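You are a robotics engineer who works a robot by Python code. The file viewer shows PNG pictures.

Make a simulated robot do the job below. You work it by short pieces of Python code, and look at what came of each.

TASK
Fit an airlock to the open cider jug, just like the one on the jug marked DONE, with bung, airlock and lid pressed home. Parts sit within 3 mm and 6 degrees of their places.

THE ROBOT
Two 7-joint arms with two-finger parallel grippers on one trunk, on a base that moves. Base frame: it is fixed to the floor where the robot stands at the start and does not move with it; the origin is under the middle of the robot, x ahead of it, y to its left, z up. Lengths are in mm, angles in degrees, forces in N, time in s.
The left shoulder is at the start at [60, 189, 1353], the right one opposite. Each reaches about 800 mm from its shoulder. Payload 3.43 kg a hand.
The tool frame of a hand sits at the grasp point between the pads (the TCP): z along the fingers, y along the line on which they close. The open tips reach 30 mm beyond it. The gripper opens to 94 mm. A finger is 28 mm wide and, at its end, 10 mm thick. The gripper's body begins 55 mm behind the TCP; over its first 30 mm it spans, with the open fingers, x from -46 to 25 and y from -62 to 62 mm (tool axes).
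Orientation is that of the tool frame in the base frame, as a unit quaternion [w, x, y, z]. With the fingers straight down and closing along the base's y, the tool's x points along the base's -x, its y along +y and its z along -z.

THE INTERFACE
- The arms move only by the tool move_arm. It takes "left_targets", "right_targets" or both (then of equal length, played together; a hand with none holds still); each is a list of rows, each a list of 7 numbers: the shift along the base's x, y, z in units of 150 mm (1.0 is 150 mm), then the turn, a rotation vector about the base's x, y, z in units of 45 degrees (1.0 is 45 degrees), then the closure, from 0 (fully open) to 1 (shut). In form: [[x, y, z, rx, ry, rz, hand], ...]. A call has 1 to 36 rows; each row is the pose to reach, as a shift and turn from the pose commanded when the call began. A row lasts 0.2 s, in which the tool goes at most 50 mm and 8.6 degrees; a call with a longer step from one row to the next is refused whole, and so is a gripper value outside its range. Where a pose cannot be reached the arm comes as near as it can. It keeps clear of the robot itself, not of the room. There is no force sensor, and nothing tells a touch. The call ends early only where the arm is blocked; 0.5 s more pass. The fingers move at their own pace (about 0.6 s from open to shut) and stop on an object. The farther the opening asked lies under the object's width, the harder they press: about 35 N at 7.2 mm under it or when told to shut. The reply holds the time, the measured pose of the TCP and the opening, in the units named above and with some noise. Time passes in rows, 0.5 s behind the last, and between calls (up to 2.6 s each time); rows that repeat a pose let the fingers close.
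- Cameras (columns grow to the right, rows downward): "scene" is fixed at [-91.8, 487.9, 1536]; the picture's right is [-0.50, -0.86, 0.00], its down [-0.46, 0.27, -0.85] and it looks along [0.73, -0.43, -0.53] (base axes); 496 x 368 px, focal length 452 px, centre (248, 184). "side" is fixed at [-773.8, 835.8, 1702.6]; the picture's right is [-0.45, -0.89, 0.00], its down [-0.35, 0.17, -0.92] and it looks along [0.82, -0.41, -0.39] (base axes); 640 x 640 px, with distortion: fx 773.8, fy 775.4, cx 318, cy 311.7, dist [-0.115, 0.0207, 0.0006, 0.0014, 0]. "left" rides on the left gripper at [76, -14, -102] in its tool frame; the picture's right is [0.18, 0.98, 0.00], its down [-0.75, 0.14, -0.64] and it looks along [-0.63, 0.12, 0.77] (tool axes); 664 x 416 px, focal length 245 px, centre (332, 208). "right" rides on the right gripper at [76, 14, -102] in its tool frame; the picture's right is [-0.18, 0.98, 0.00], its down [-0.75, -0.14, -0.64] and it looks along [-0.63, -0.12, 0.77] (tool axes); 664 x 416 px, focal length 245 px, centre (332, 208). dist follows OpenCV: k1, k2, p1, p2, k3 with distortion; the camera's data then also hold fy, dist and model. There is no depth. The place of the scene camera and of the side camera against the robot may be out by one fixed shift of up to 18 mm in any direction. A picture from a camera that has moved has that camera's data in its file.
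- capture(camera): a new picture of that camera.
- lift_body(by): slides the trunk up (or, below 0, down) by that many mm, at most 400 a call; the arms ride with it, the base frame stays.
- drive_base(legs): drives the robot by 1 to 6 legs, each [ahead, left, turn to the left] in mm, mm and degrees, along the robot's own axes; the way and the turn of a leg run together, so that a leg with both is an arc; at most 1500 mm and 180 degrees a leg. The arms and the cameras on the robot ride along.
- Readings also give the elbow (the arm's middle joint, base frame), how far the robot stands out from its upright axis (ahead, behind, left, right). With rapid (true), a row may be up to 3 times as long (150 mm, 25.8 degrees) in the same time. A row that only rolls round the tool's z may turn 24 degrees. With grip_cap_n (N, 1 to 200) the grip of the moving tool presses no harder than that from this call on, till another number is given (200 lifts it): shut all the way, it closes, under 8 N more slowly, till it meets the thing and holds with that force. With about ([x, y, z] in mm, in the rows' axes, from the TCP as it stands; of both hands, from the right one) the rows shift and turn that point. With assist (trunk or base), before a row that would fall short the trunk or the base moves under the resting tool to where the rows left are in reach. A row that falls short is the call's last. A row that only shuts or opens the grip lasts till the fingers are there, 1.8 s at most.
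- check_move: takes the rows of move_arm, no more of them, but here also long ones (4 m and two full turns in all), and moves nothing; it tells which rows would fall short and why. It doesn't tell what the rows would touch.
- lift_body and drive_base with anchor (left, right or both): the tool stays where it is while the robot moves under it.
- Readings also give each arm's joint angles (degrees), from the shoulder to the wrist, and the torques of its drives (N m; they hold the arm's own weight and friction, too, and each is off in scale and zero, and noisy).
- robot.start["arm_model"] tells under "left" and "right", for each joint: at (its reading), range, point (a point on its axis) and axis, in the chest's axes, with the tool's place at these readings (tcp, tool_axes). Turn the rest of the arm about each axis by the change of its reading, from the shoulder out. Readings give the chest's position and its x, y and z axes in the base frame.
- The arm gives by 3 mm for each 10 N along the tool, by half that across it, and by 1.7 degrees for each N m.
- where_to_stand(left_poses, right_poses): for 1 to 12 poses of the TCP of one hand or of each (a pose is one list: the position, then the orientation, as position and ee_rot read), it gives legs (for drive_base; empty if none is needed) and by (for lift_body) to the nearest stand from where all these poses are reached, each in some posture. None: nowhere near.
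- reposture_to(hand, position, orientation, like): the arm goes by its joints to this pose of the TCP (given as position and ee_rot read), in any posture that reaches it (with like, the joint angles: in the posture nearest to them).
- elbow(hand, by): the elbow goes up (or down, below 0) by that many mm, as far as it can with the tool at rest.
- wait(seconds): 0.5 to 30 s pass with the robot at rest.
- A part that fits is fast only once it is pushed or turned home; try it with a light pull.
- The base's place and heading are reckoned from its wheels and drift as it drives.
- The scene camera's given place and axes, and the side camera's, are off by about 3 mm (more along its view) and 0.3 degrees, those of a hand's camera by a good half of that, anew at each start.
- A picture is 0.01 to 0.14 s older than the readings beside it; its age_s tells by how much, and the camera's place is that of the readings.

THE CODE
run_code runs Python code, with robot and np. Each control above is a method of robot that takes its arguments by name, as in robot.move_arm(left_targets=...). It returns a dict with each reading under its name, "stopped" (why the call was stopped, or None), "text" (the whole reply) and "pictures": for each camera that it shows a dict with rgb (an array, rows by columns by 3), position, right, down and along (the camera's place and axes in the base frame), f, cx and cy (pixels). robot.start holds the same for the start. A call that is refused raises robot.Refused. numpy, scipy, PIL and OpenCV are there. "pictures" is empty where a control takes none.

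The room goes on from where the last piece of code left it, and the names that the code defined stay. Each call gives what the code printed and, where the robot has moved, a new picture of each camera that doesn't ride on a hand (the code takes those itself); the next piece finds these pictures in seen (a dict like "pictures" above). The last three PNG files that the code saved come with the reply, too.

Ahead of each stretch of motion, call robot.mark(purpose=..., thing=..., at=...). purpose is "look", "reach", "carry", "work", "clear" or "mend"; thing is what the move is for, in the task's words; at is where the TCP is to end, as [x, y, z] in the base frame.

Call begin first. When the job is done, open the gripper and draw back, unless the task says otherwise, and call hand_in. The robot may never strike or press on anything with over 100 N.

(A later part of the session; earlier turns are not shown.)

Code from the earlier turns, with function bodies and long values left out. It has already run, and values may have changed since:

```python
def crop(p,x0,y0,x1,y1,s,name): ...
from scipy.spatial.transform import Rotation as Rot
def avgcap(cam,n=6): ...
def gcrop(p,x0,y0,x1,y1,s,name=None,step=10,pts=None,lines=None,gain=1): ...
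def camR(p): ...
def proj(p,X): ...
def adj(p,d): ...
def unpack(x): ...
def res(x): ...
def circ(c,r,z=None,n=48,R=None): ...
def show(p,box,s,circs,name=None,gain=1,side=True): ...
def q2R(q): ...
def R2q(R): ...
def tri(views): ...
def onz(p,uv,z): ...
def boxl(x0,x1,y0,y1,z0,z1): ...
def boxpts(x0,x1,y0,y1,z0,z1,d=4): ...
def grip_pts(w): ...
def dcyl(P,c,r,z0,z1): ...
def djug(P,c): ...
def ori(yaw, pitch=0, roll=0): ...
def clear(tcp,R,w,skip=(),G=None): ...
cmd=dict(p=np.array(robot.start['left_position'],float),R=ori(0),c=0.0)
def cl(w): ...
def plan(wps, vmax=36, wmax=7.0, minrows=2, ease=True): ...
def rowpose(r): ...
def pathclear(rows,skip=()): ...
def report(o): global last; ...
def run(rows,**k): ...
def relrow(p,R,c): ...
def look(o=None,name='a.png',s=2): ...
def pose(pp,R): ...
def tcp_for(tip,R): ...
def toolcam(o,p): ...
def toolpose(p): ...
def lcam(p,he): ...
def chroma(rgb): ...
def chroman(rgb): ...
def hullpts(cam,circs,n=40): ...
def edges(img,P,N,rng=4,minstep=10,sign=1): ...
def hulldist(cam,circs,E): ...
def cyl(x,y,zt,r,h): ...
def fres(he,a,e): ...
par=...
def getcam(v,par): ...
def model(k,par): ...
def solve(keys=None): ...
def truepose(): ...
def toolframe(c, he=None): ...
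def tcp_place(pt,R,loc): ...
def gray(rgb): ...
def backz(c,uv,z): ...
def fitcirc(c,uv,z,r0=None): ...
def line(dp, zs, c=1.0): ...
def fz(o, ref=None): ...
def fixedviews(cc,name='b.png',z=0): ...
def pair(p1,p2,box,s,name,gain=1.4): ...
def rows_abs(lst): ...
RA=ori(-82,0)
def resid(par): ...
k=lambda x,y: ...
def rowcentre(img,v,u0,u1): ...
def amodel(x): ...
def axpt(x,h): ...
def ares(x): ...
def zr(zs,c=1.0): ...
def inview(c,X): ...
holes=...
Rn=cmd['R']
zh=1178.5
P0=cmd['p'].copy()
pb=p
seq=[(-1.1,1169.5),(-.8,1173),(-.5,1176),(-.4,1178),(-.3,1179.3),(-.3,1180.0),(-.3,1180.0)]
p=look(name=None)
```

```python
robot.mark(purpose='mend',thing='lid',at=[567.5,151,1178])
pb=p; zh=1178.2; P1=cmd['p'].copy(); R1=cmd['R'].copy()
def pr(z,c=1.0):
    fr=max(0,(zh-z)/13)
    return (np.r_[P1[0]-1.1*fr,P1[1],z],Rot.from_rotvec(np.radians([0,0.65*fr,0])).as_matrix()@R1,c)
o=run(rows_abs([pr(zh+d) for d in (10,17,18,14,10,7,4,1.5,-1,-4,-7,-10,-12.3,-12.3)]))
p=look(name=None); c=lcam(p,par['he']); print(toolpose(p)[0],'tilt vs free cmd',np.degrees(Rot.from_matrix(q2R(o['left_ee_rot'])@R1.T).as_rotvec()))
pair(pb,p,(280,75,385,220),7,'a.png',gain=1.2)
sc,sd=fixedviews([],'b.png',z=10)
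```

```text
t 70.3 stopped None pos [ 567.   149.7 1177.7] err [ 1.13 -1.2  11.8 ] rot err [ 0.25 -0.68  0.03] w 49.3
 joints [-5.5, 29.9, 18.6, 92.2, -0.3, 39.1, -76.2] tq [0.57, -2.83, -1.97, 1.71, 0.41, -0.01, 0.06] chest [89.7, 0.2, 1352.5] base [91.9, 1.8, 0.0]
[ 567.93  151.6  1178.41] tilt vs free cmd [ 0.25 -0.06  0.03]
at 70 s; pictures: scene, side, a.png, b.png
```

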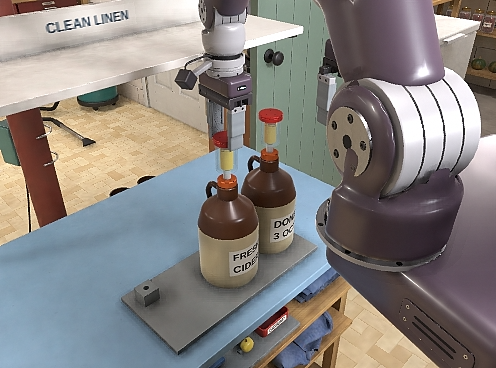

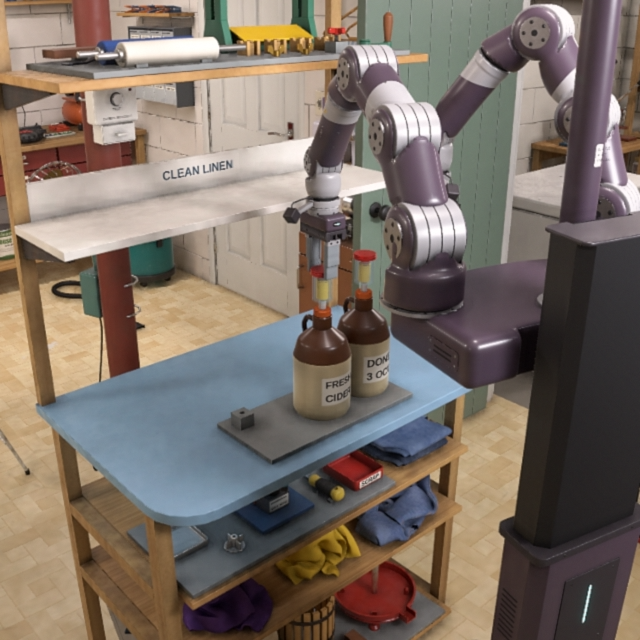

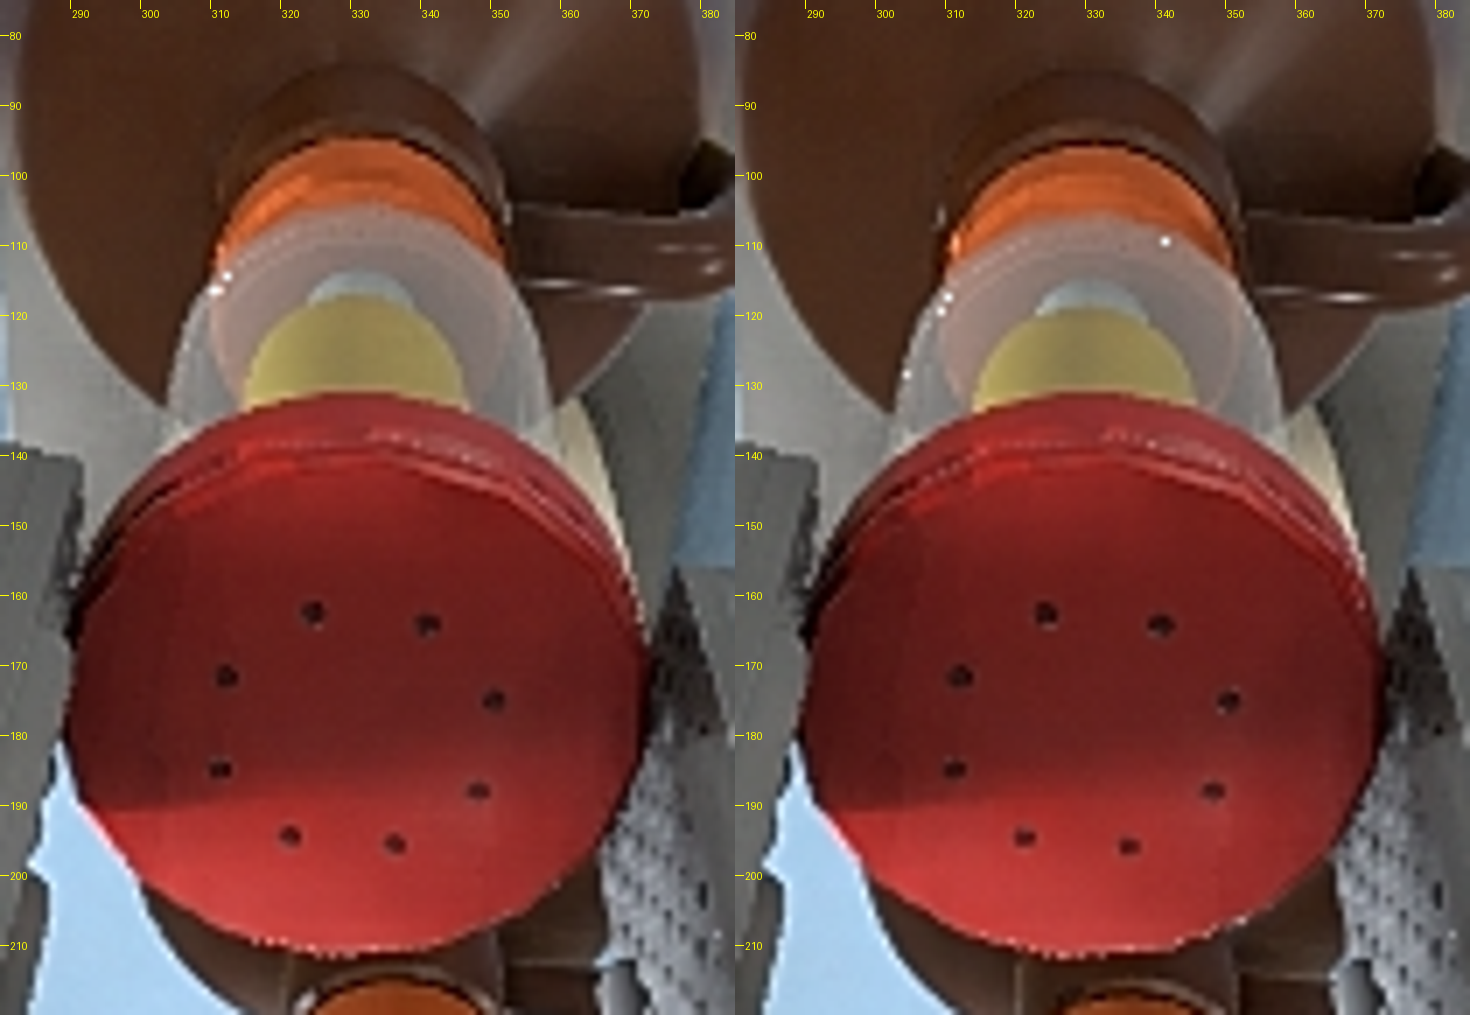

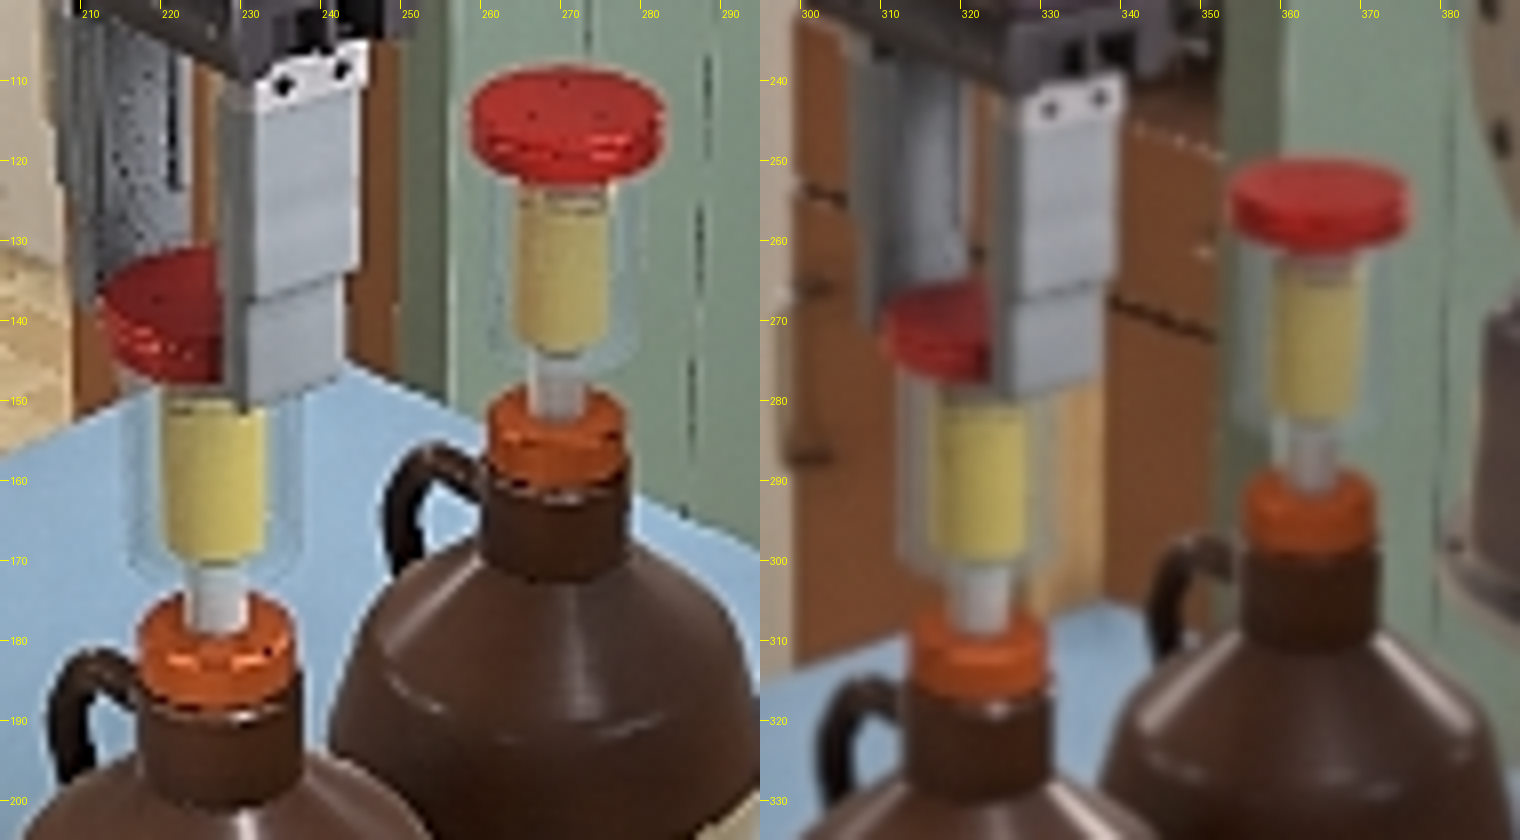

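```python
robot.mark(purpose='work',thing='bung, airlock and lid',at=[567.5,151,1182])
pb=p; scb=sc
o=run(rows_abs([pr(zh+d) for d in (-9.5,-6.5,-4,-3)]))
o=run(rows_abs([pr(zh+d) for d in (-3,-2,-0.7,0.6,1.9,3.2,3.2)]),grip_cap_n=4)
p=look(name=None); c=lcam(p,par['he']); print(toolpose(p)[0])
pair(pb,p,(280,75,385,220),7,'a.png',gain=1.2)
sc,sd=fixedviews([],'b.png',z=10)
pair(scb,sc,(205,120,250,200),12,'c.png',gain=1)
```

```text
t 71.3 stopped None pos [ 566.8  150.  1177.8] err [ 0.14 -0.9   2.6 ] rot err [ 0.17 -0.3   0.03] w 49.3
 joints [-5.4, 29.3, 18.8, 92.9, -0.2, 38.7, -76.5] tq [1.63, -11.73, -7.94, -1.04, 0.09, 0.26, -0.04] chest [93.0, 0.6, 1352.6] base [91.9, 1.7, 0.0]
t 72.8 stopped None pos [ 567.8  150.3 1182. ] err [ 0.89 -0.6   0.6 ] rot err [ 0.01 -0.16  0.03] w 50.0
 joints [-5.4, 28.9, 18.6, 93.0, -0.2, 39.3, -76.5] tq [1.57, -12.81, -9.78, -2.75, 0.03, 0.09, -0.02] chest [92.7, 0.8, 1352.9] base [91.9, 1.7, 0.0]
[ 567.95  151.88 1182.19]
at 73 s; pictures: scene, side, a.png, b.png, c.png
```

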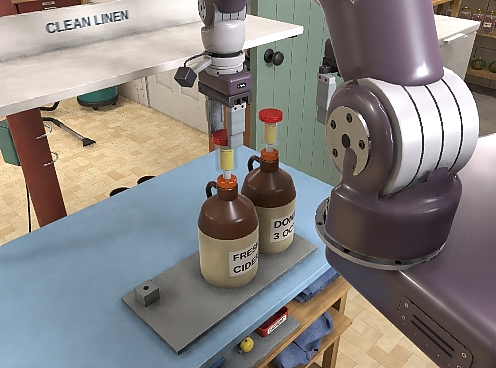

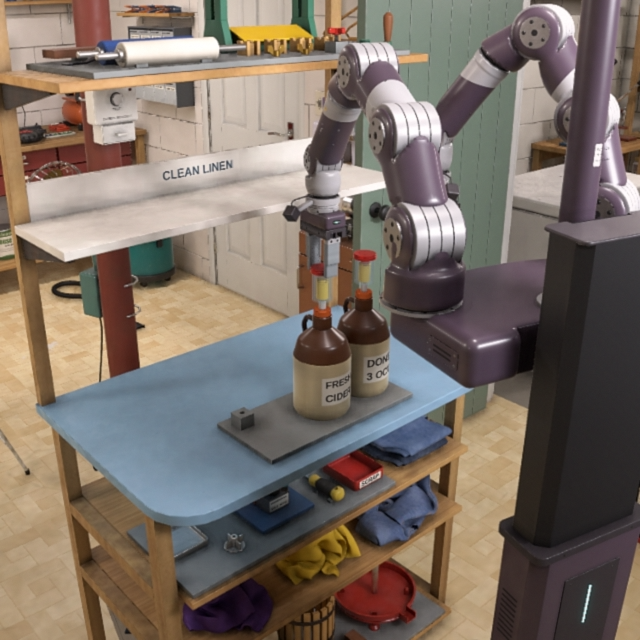

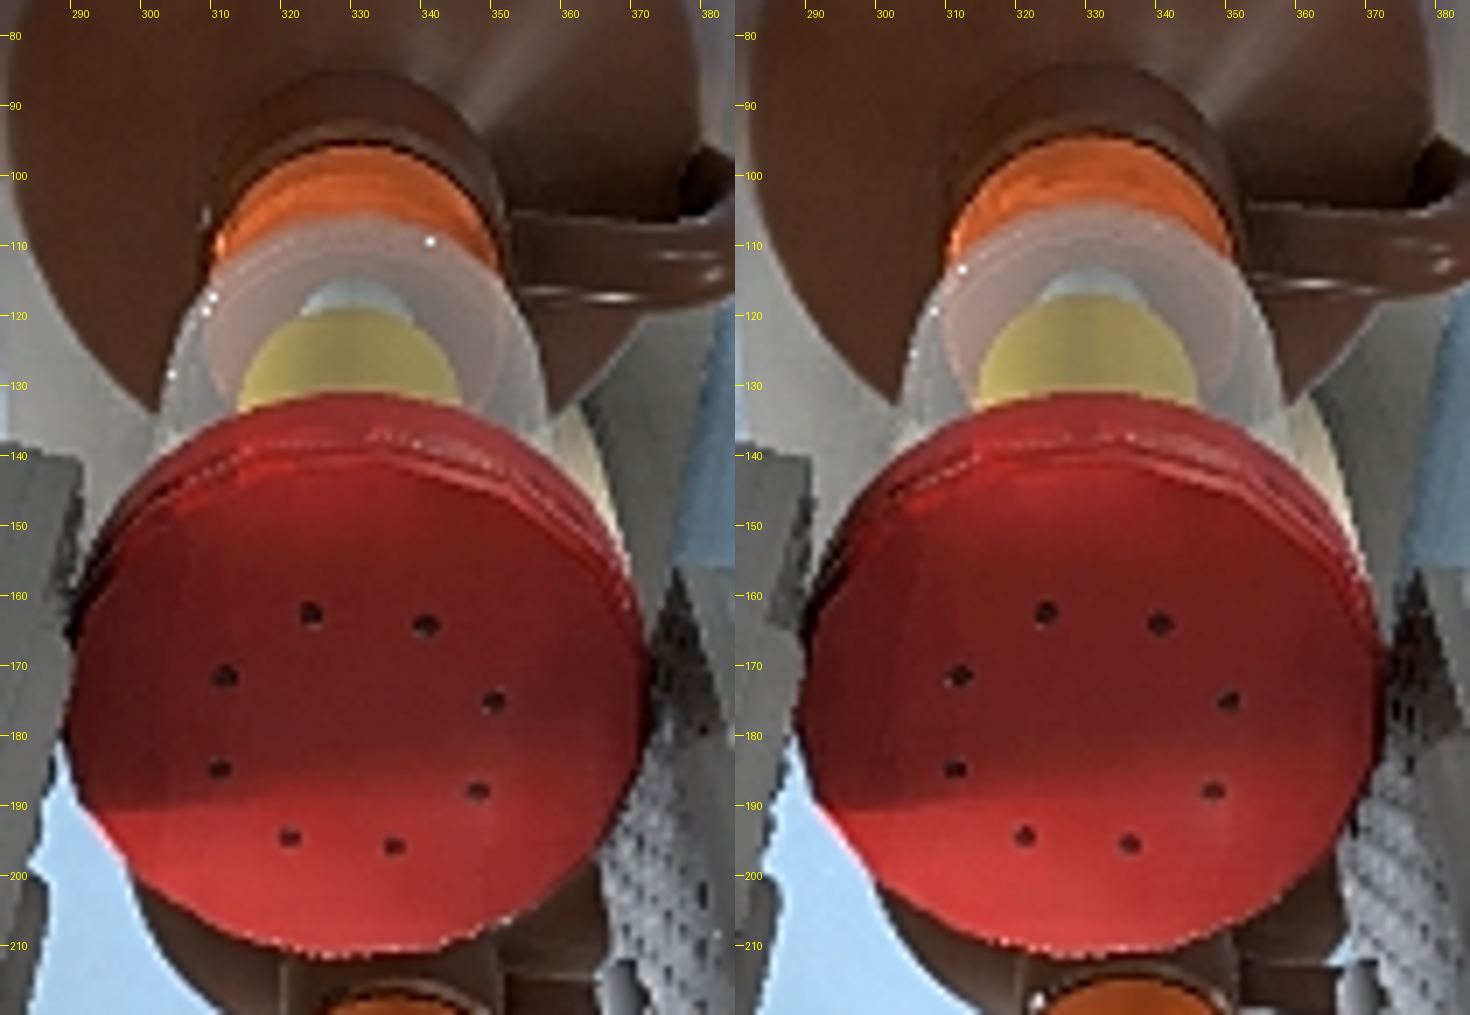

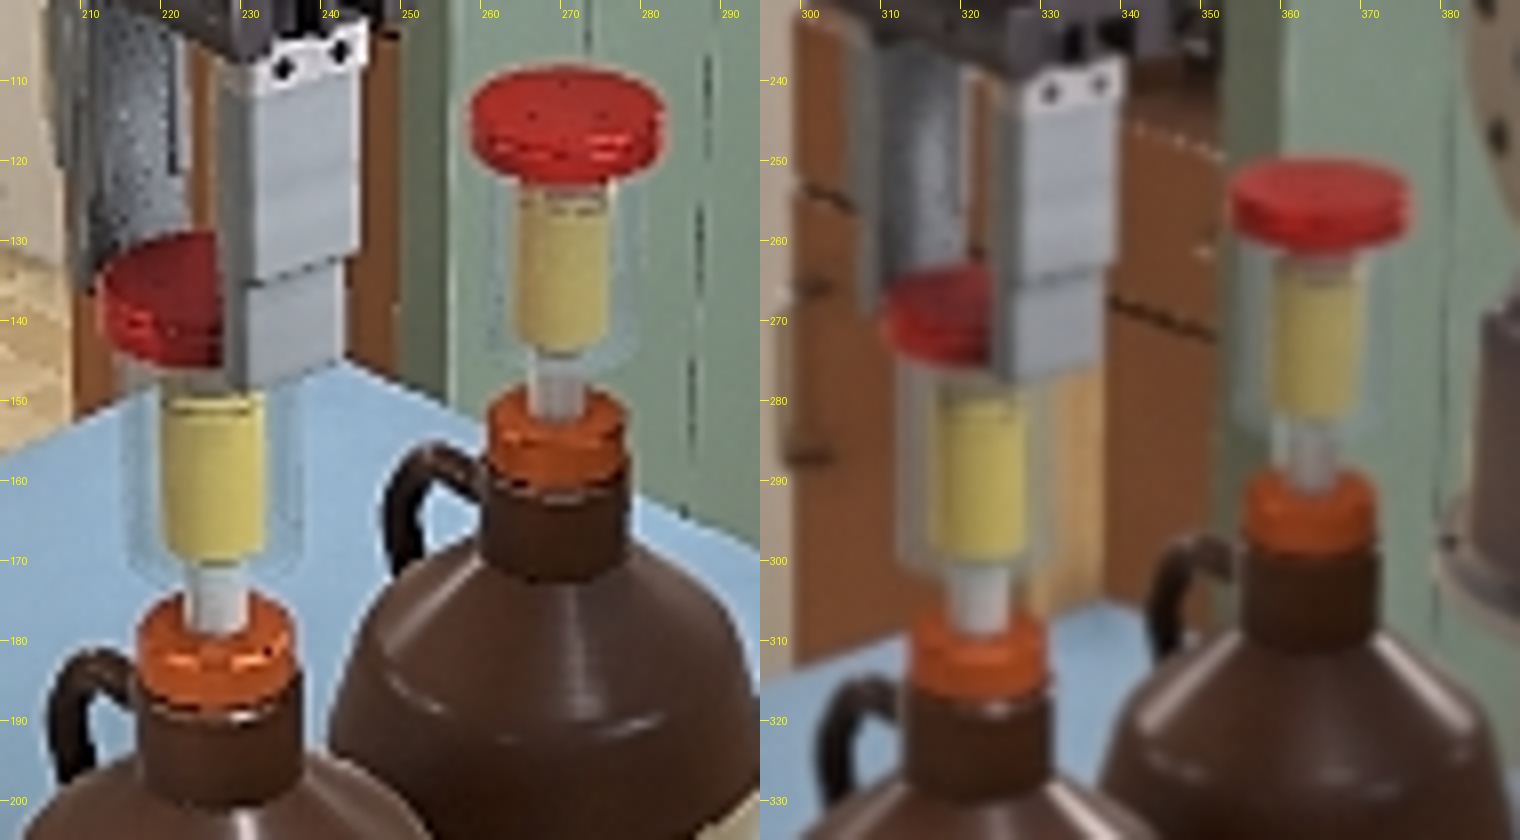

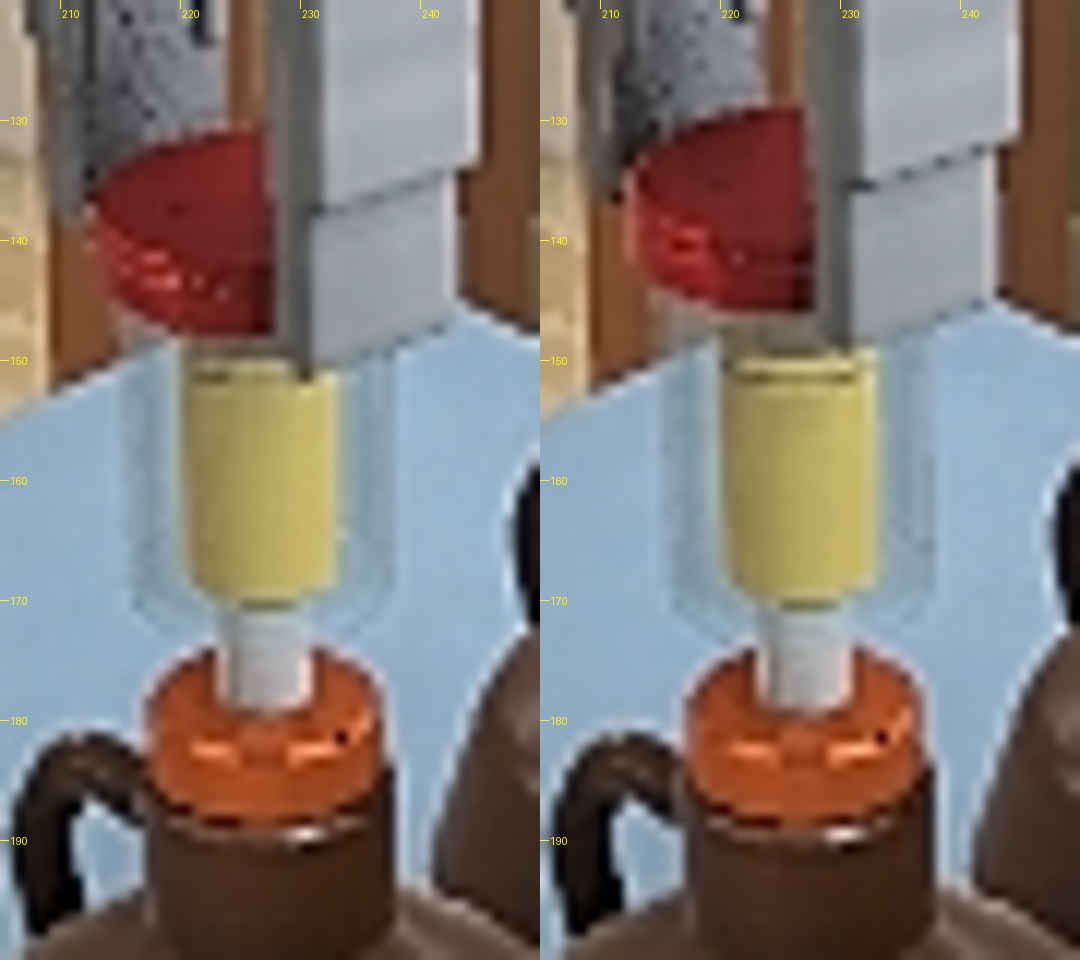

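```python
robot.mark(purpose='mend',thing='lid',at=[567.5,151,1178])
pb=p
o=run(rows_abs([pr(zh+d) for d in (6,17,27,28,22,14,9,5,2,-1,-4,-7,-10,-12.6,-12.6)]),grip_cap_n=200)
p=look(name=None); c=lcam(p,par['he']); print(toolpose(p)[0],'tilt vs free cmd',np.degrees(Rot.from_matrix(q2R(o['left_ee_rot'])@R1.T).as_rotvec()))
pair(pb,p,(280,75,385,220),7,'a.png',gain=1.2)
sc,sd=fixedviews([],'b.png',z=10)
```

```text
t 75.9 stopped None pos [ 567.3  149.6 1177.1] err [ 1.45 -1.3  11.5 ] rot err [ 0.26 -0.86 -0.14] w 49.3
 joints [-5.5, 29.8, 19.0, 92.2, -0.4, 39.0, -76.3] tq [0.17, -2.76, -1.82, 1.89, 0.54, 0.09, 0.09] chest [90.1, -0.0, 1353.3] base [91.9, 1.8, 0.0]
[ 567.94  150.95 1177.87] tilt vs free cmd [ 0.26 -0.23 -0.13]
at 76 s; pictures: scene, side, a.png, b.png
```

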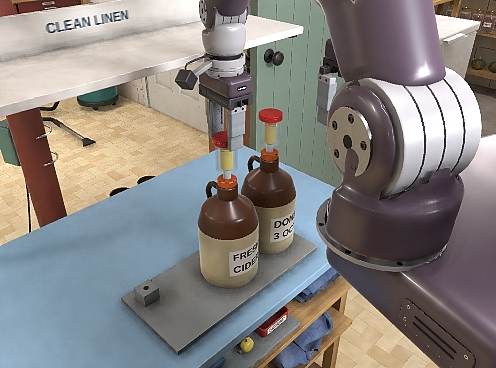

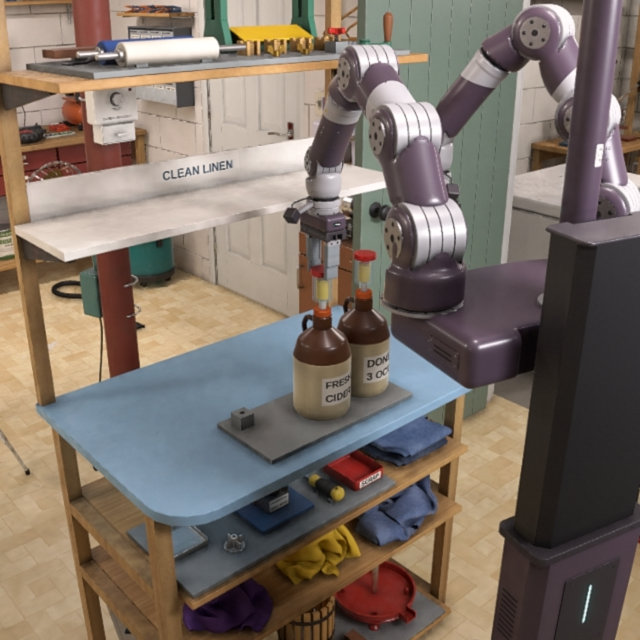

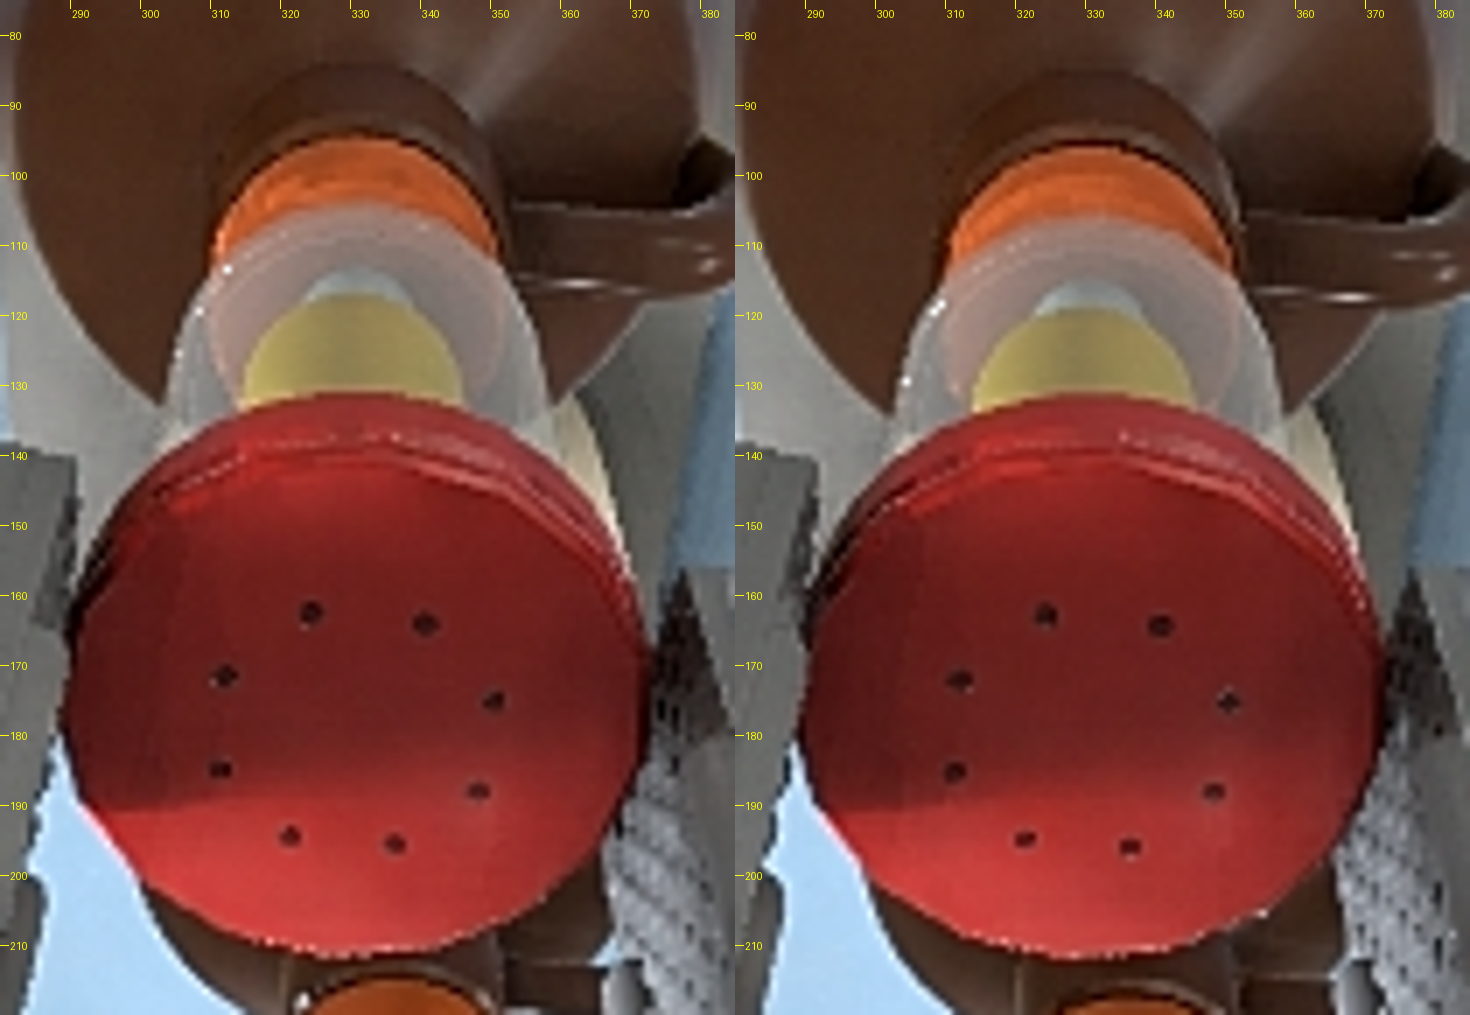

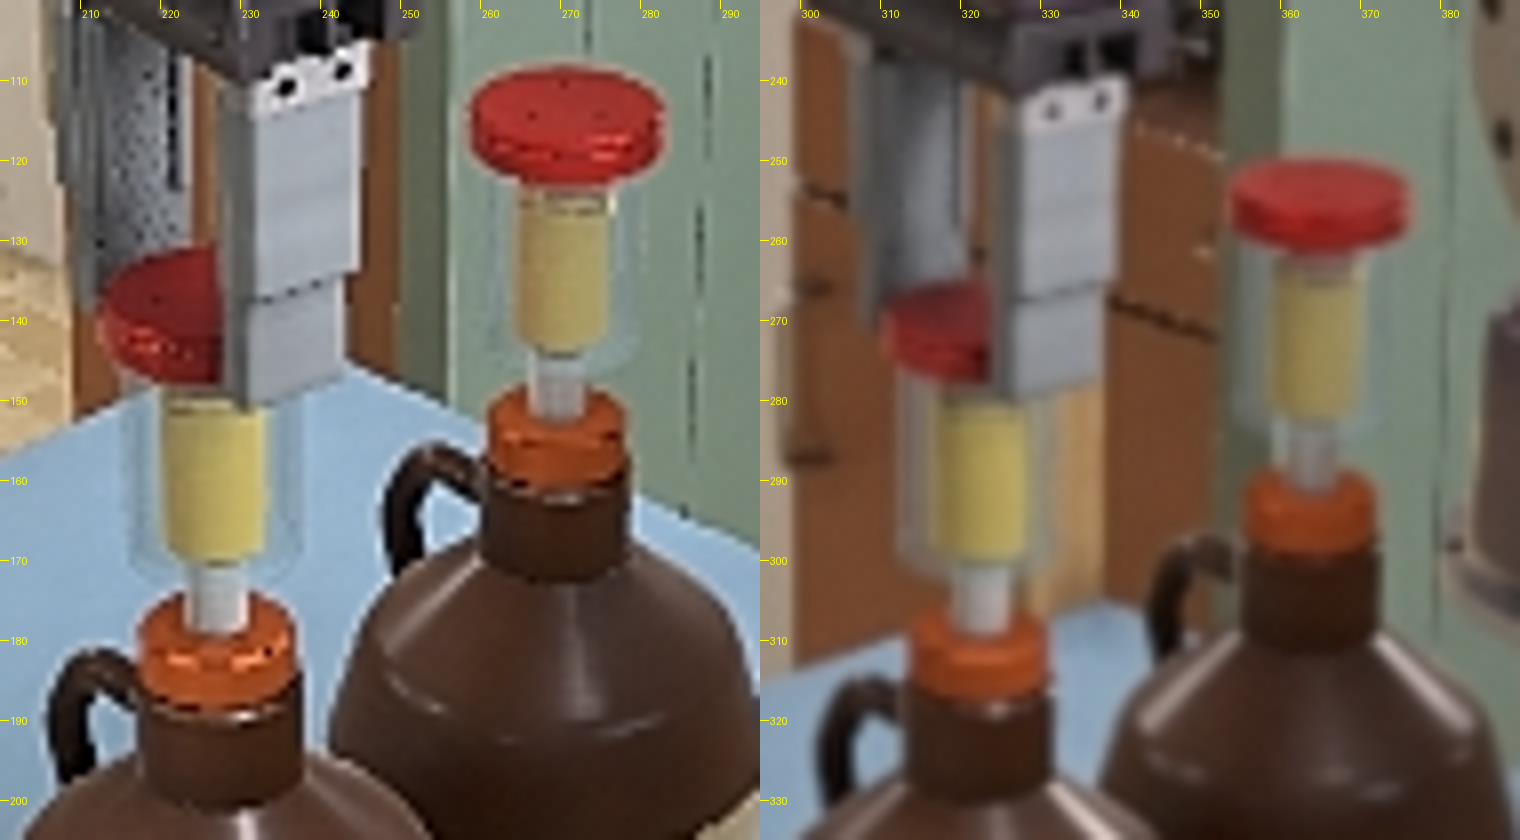

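```python
robot.mark(purpose='work',thing='bung, airlock and lid',at=[567.5,151,1180])
pb=p; scb=sc
o=run(rows_abs([pr(zh+d) for d in (-10,-7,-4.5,-3.3)]))
p_e=look(name=None)
o=run(rows_abs([pr(zh+d) for d in (-3.3,-2.5,-1.5,-0.5,0.5,0.5)]),grip_cap_n=1)
p=look(name=None); c=lcam(p,par['he']); print(toolpose(p)[0])
def holepos(p):
    g=p['rgb'][...,0].astype(float); out=[]
    for u,v in holes+[0,0.8]:
        i,j=int(v),int(u); W=g[i-4:i+5,j-4:j+5]; w=np.clip(np.median(W)*0.85-W,0,None)
        yy,xx=np.mgrid[i-4:i+5,j-4:j+5]; out.append(((w*xx).sum()/w.sum()+.5,(w*yy).sum()/w.sum()+.5))
    return np.mean(out,0)
def bungedge(p):
    return edges(chroma(p['rgb']),np.array([[330.5,95.5]]),np.array([[0,-1.]]),3),edges(p['rgb'][...,1].astype(float)-p['rgb'][...,2],np.array([[330.,118]]),np.array([[0,-1.]]),3,5)
for q in(pb,p_e,p): print(holepos(q),bungedge(q))
pair(pb,p,(280,75,385,220),7,'a.png',gain=1.2)
sc,sd=fixedviews([],'b.png',z=10)
pair(scb,sc,(205,120,250,200),12,'c.png',gain=1)
```

```text
t 76.9 stopped None pos [ 567.4  150.  1177. ] err [ 0.77 -0.9   2.1 ] rot err [-0.07 -0.25  0.19] w 49.2
 joints [-5.4, 29.4, 19.0, 92.5, -0.1, 39.0, -76.4] tq [2.57, -11.41, -7.76, -1.74, 0.05, 0.19, 0.02] chest [90.9, -0.1, 1353.0] base [91.9, 1.7, 0.0]
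t 78.2 stopped None pos [ 567.5  150.1 1177. ] err [ 0.59 -0.8  -1.7 ] rot err [-0.09  0.08  0.03] w 50.0
 joints [-5.4, 29.2, 19.1, 92.7, 0.0, 39.0, -76.6] tq [1.34, -14.29, -10.28, -3.16, 0.01, 0.13, 0.03] chest [94.4, 0.1, 1353.1] base [91.9, 1.7, 0.0]
[ 569.17  150.6  1177.88]
[330.75 179.88] (array([[330.5 ,  96.25]]), array([[330.  , 118.81]]))
[330.77 179.98] (array([[330.5 ,  96.25]]), array([[330.  , 118.83]]))
[330.75 180.01] (array([[330.5 ,  96.28]]), array([[330.  , 118.89]]))
at 78 s; pictures: scene, side, a.png, b.png, c.png
```

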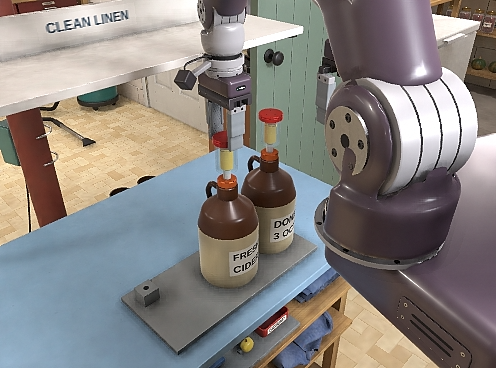

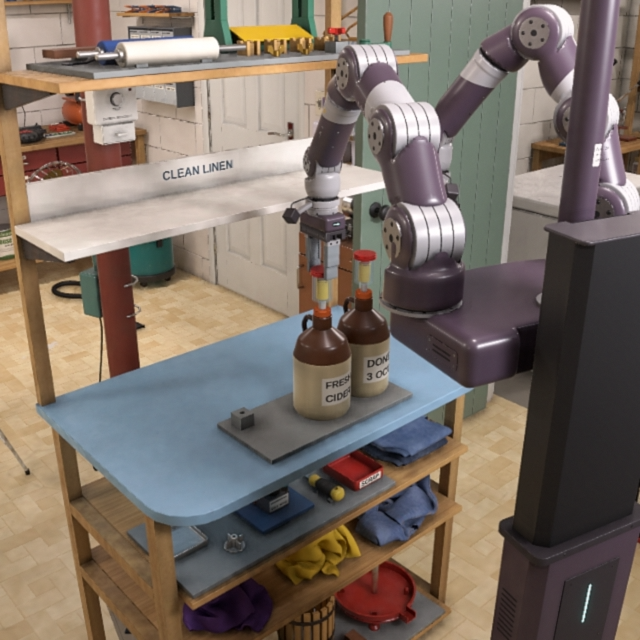

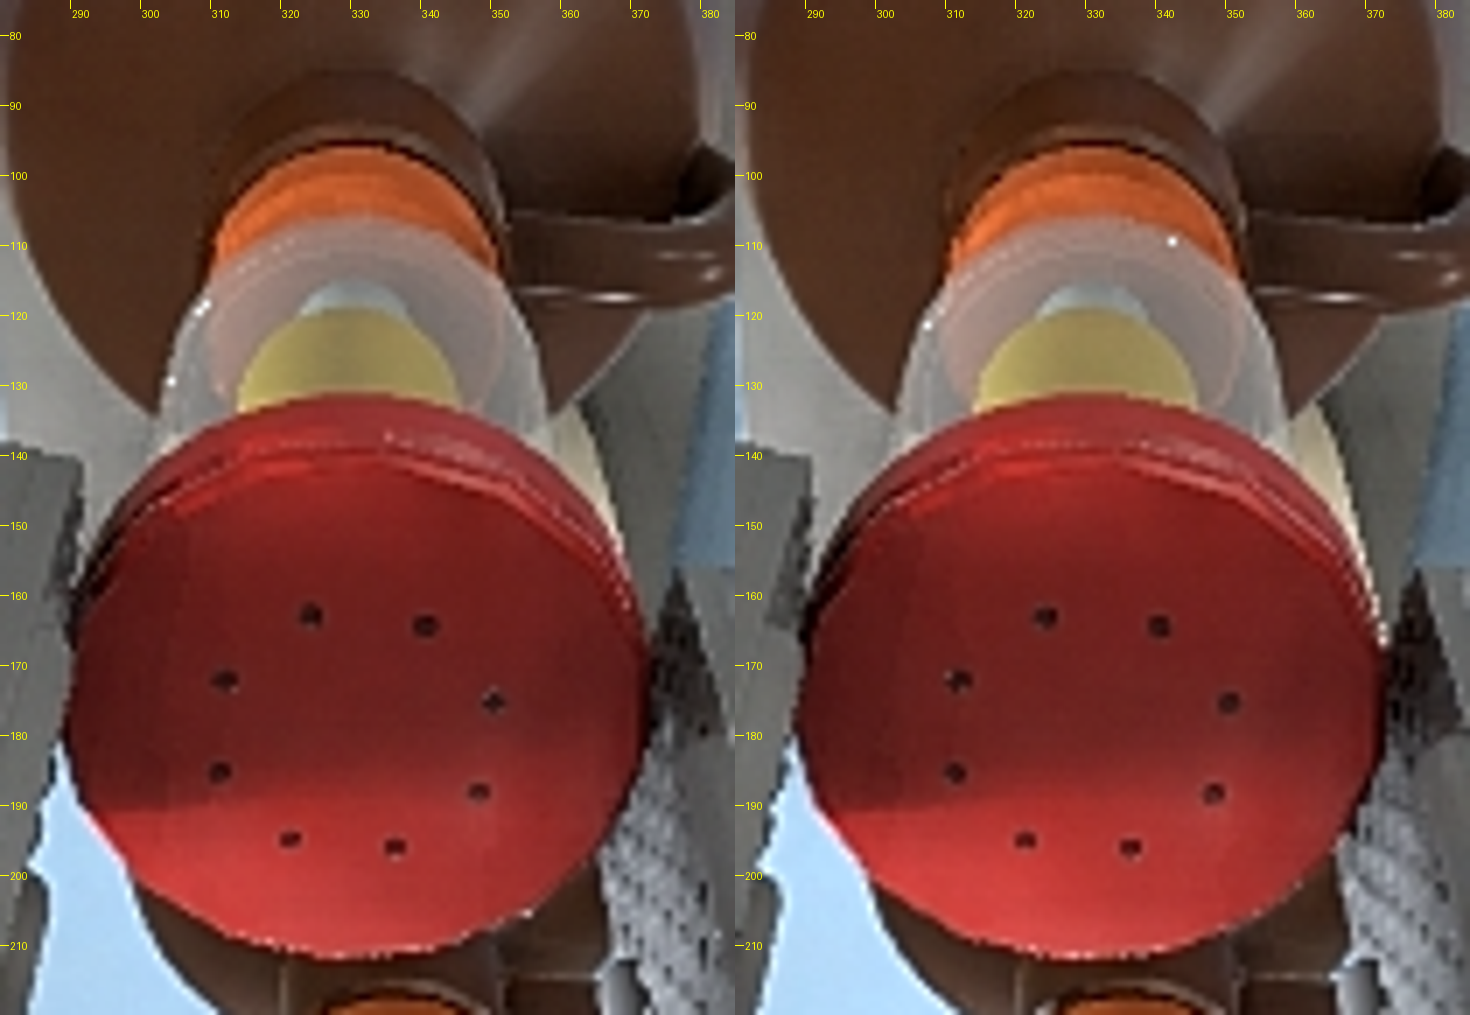

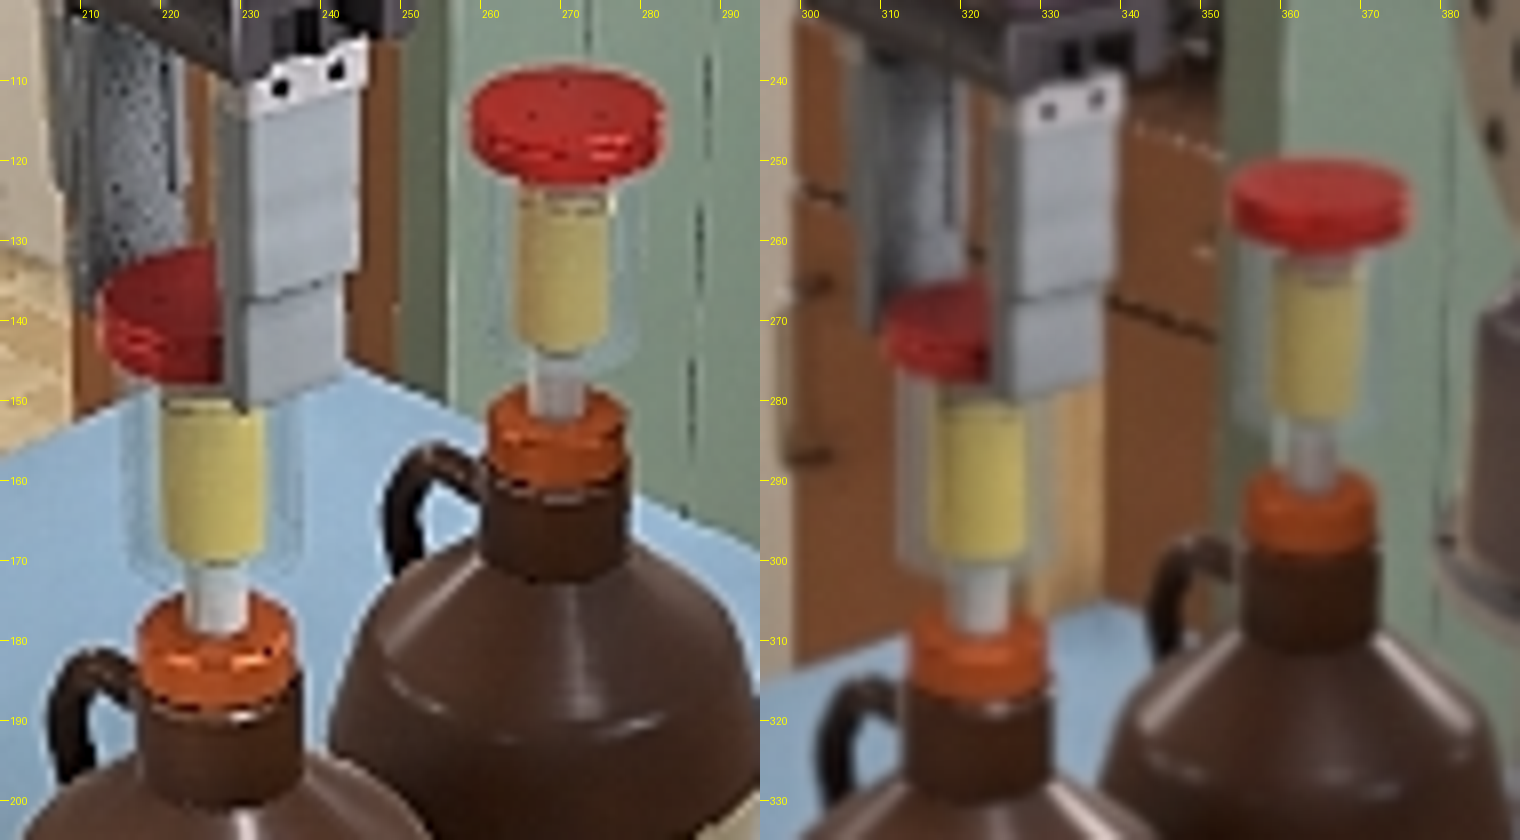

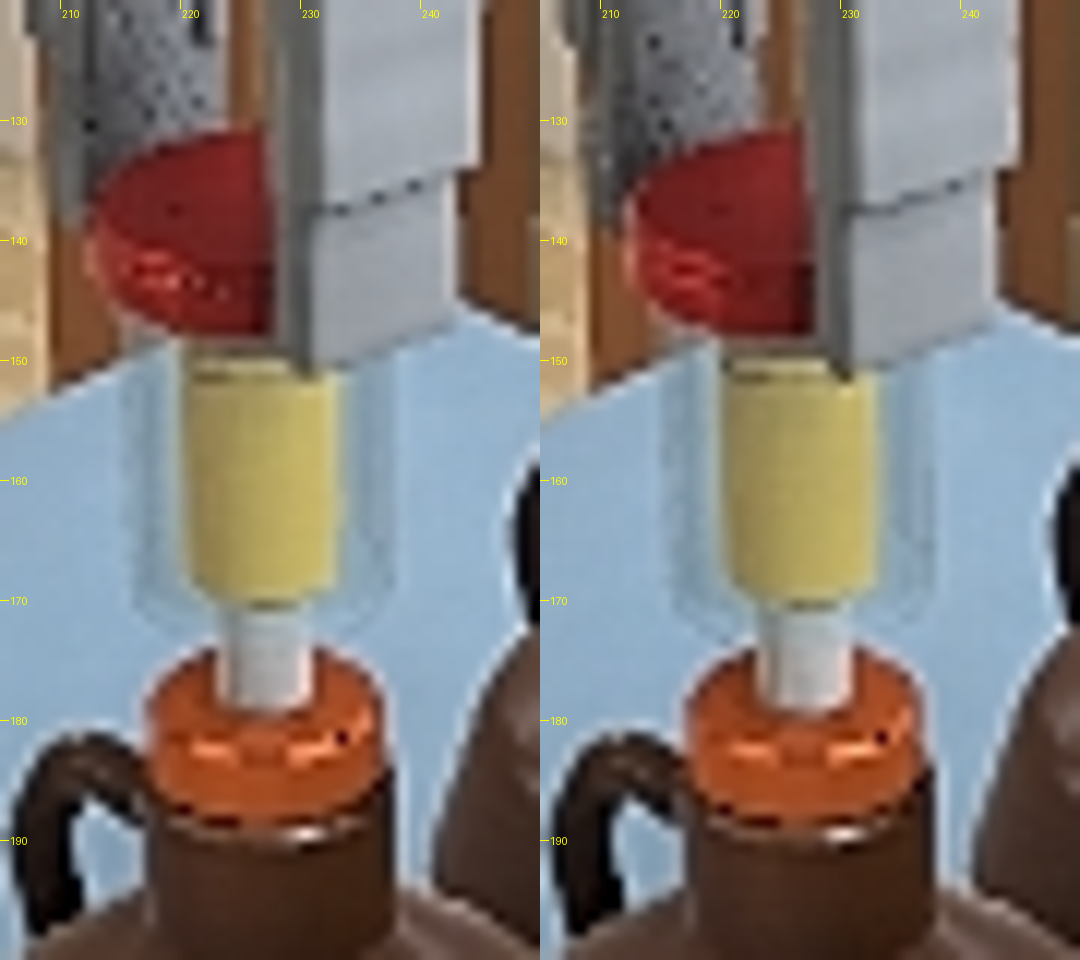

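```python
q=robot.capture(camera='left')['pictures']['left']; print(holepos(q),bungedge(q),toolpose(q)[0])
still=abs(bungedge(q)[1][0,1]-118.87)<0.3 and abs(holepos(q)[1]-180.0)<0.4
print('still',still)
if still:
    robot.mark(purpose='clear',thing='lid',at=[490,280,1245])
    o=run(rows_abs([(cmd['p'],cmd['R'],cl(70))]))
    p=look(name=None); pz=p; print(holepos(p),bungedge(p))
    if o['left_gripper_width']>62:
        p0=cmd['p'].copy()
        rows=plan([(p0+[-1,6,22],RA,cl(76)),(np.array([545,215,1232]),RA,cl(88)),(np.array([490,280,1245]),RA,0.0)],vmax=32)
        print(pathclear(rows,('lid',)))
        o=run(rows,grip_cap_n=200)
        p=look()
        sc,sd=fixedviews([],'b.png',z=10)
        r=robot.capture(camera='right')['pictures']['right']; gcrop(r,340,120,580,260,6,'c.png',20)
```

```text
[330.75 180.01] (array([[330.5 ,  96.29]]), array([[330.  , 119.18]])) [ 569.17  150.6  1177.88]
still False
at 78 s; pictures: none, as the robot has not moved
```

```python
robot.mark(purpose='clear',thing='lid',at=[490,280,1245])
o=run(rows_abs([(cmd['p'],cmd['R'],cl(70))]))
p=look(name=None); pz=p; print(holepos(p),bungedge(p))
if o['left_gripper_width']>62:
    p0=cmd['p'].copy()
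    rows=plan([(p0+[-1,6,24],RA,cl(76)),(np.array([545,215,1234]),RA,cl(88)),(np.array([490,280,1245]),RA,0.0)],vmax=32)
    print(pathclear(rows,('lid',)))
    o=run(rows,grip_cap_n=200)
    p=look(name=None)
    gcrop(pz,270,70,390,225,7,'a.png',10,gain=1.2)
    sc,sd=fixedviews([],'b.png',z=10)
    r=robot.capture(camera='right')['pictures']['right']; gcrop(r,340,120,580,260,6,'c.png',20)
```

```text
t 78.8 stopped None pos [ 568.8  149.3 1178.7] err [ 1.89 -1.6   0.  ] rot err [0.16 0.01 0.11] w 69.9
 joints [-5.5, 29.1, 19.0, 92.6, -0.3, 39.1, -76.2] tq [1.61, -12.45, -9.66, -2.89, 0.08, 0.08, -0.02] chest [92.2, 0.1, 1352.3] base [91.9, 1.7, 0.0]
[330.85 177.75] (array([[330.5 ,  95.19]]), array([[330.  , 118.18]]))
[((14.7, 'fing', 'air'), [567.0, 152.0, 1189.0]), ((30.8, 'fing', 'air'), [565.0, 163.0, 1210.0])]
t 80.9 stopped None pos [ 491.4  278.4 1247.2] err [ 1.4 -1.6  2.2] rot err [ 0.25 -0.06  0.11] w 94.0
 joints [14.7, 11.0, 19.2, 107.2, -0.3, 42.3, -96.4] tq [1.14, -9.6, -8.83, -2.79, -0.01, 0.07, 0.05] chest [92.1, 0.6, 1352.2] base [91.9, 1.7, 0.0]
at 81 s; pictures: scene, side, a.png, b.png, c.png
```

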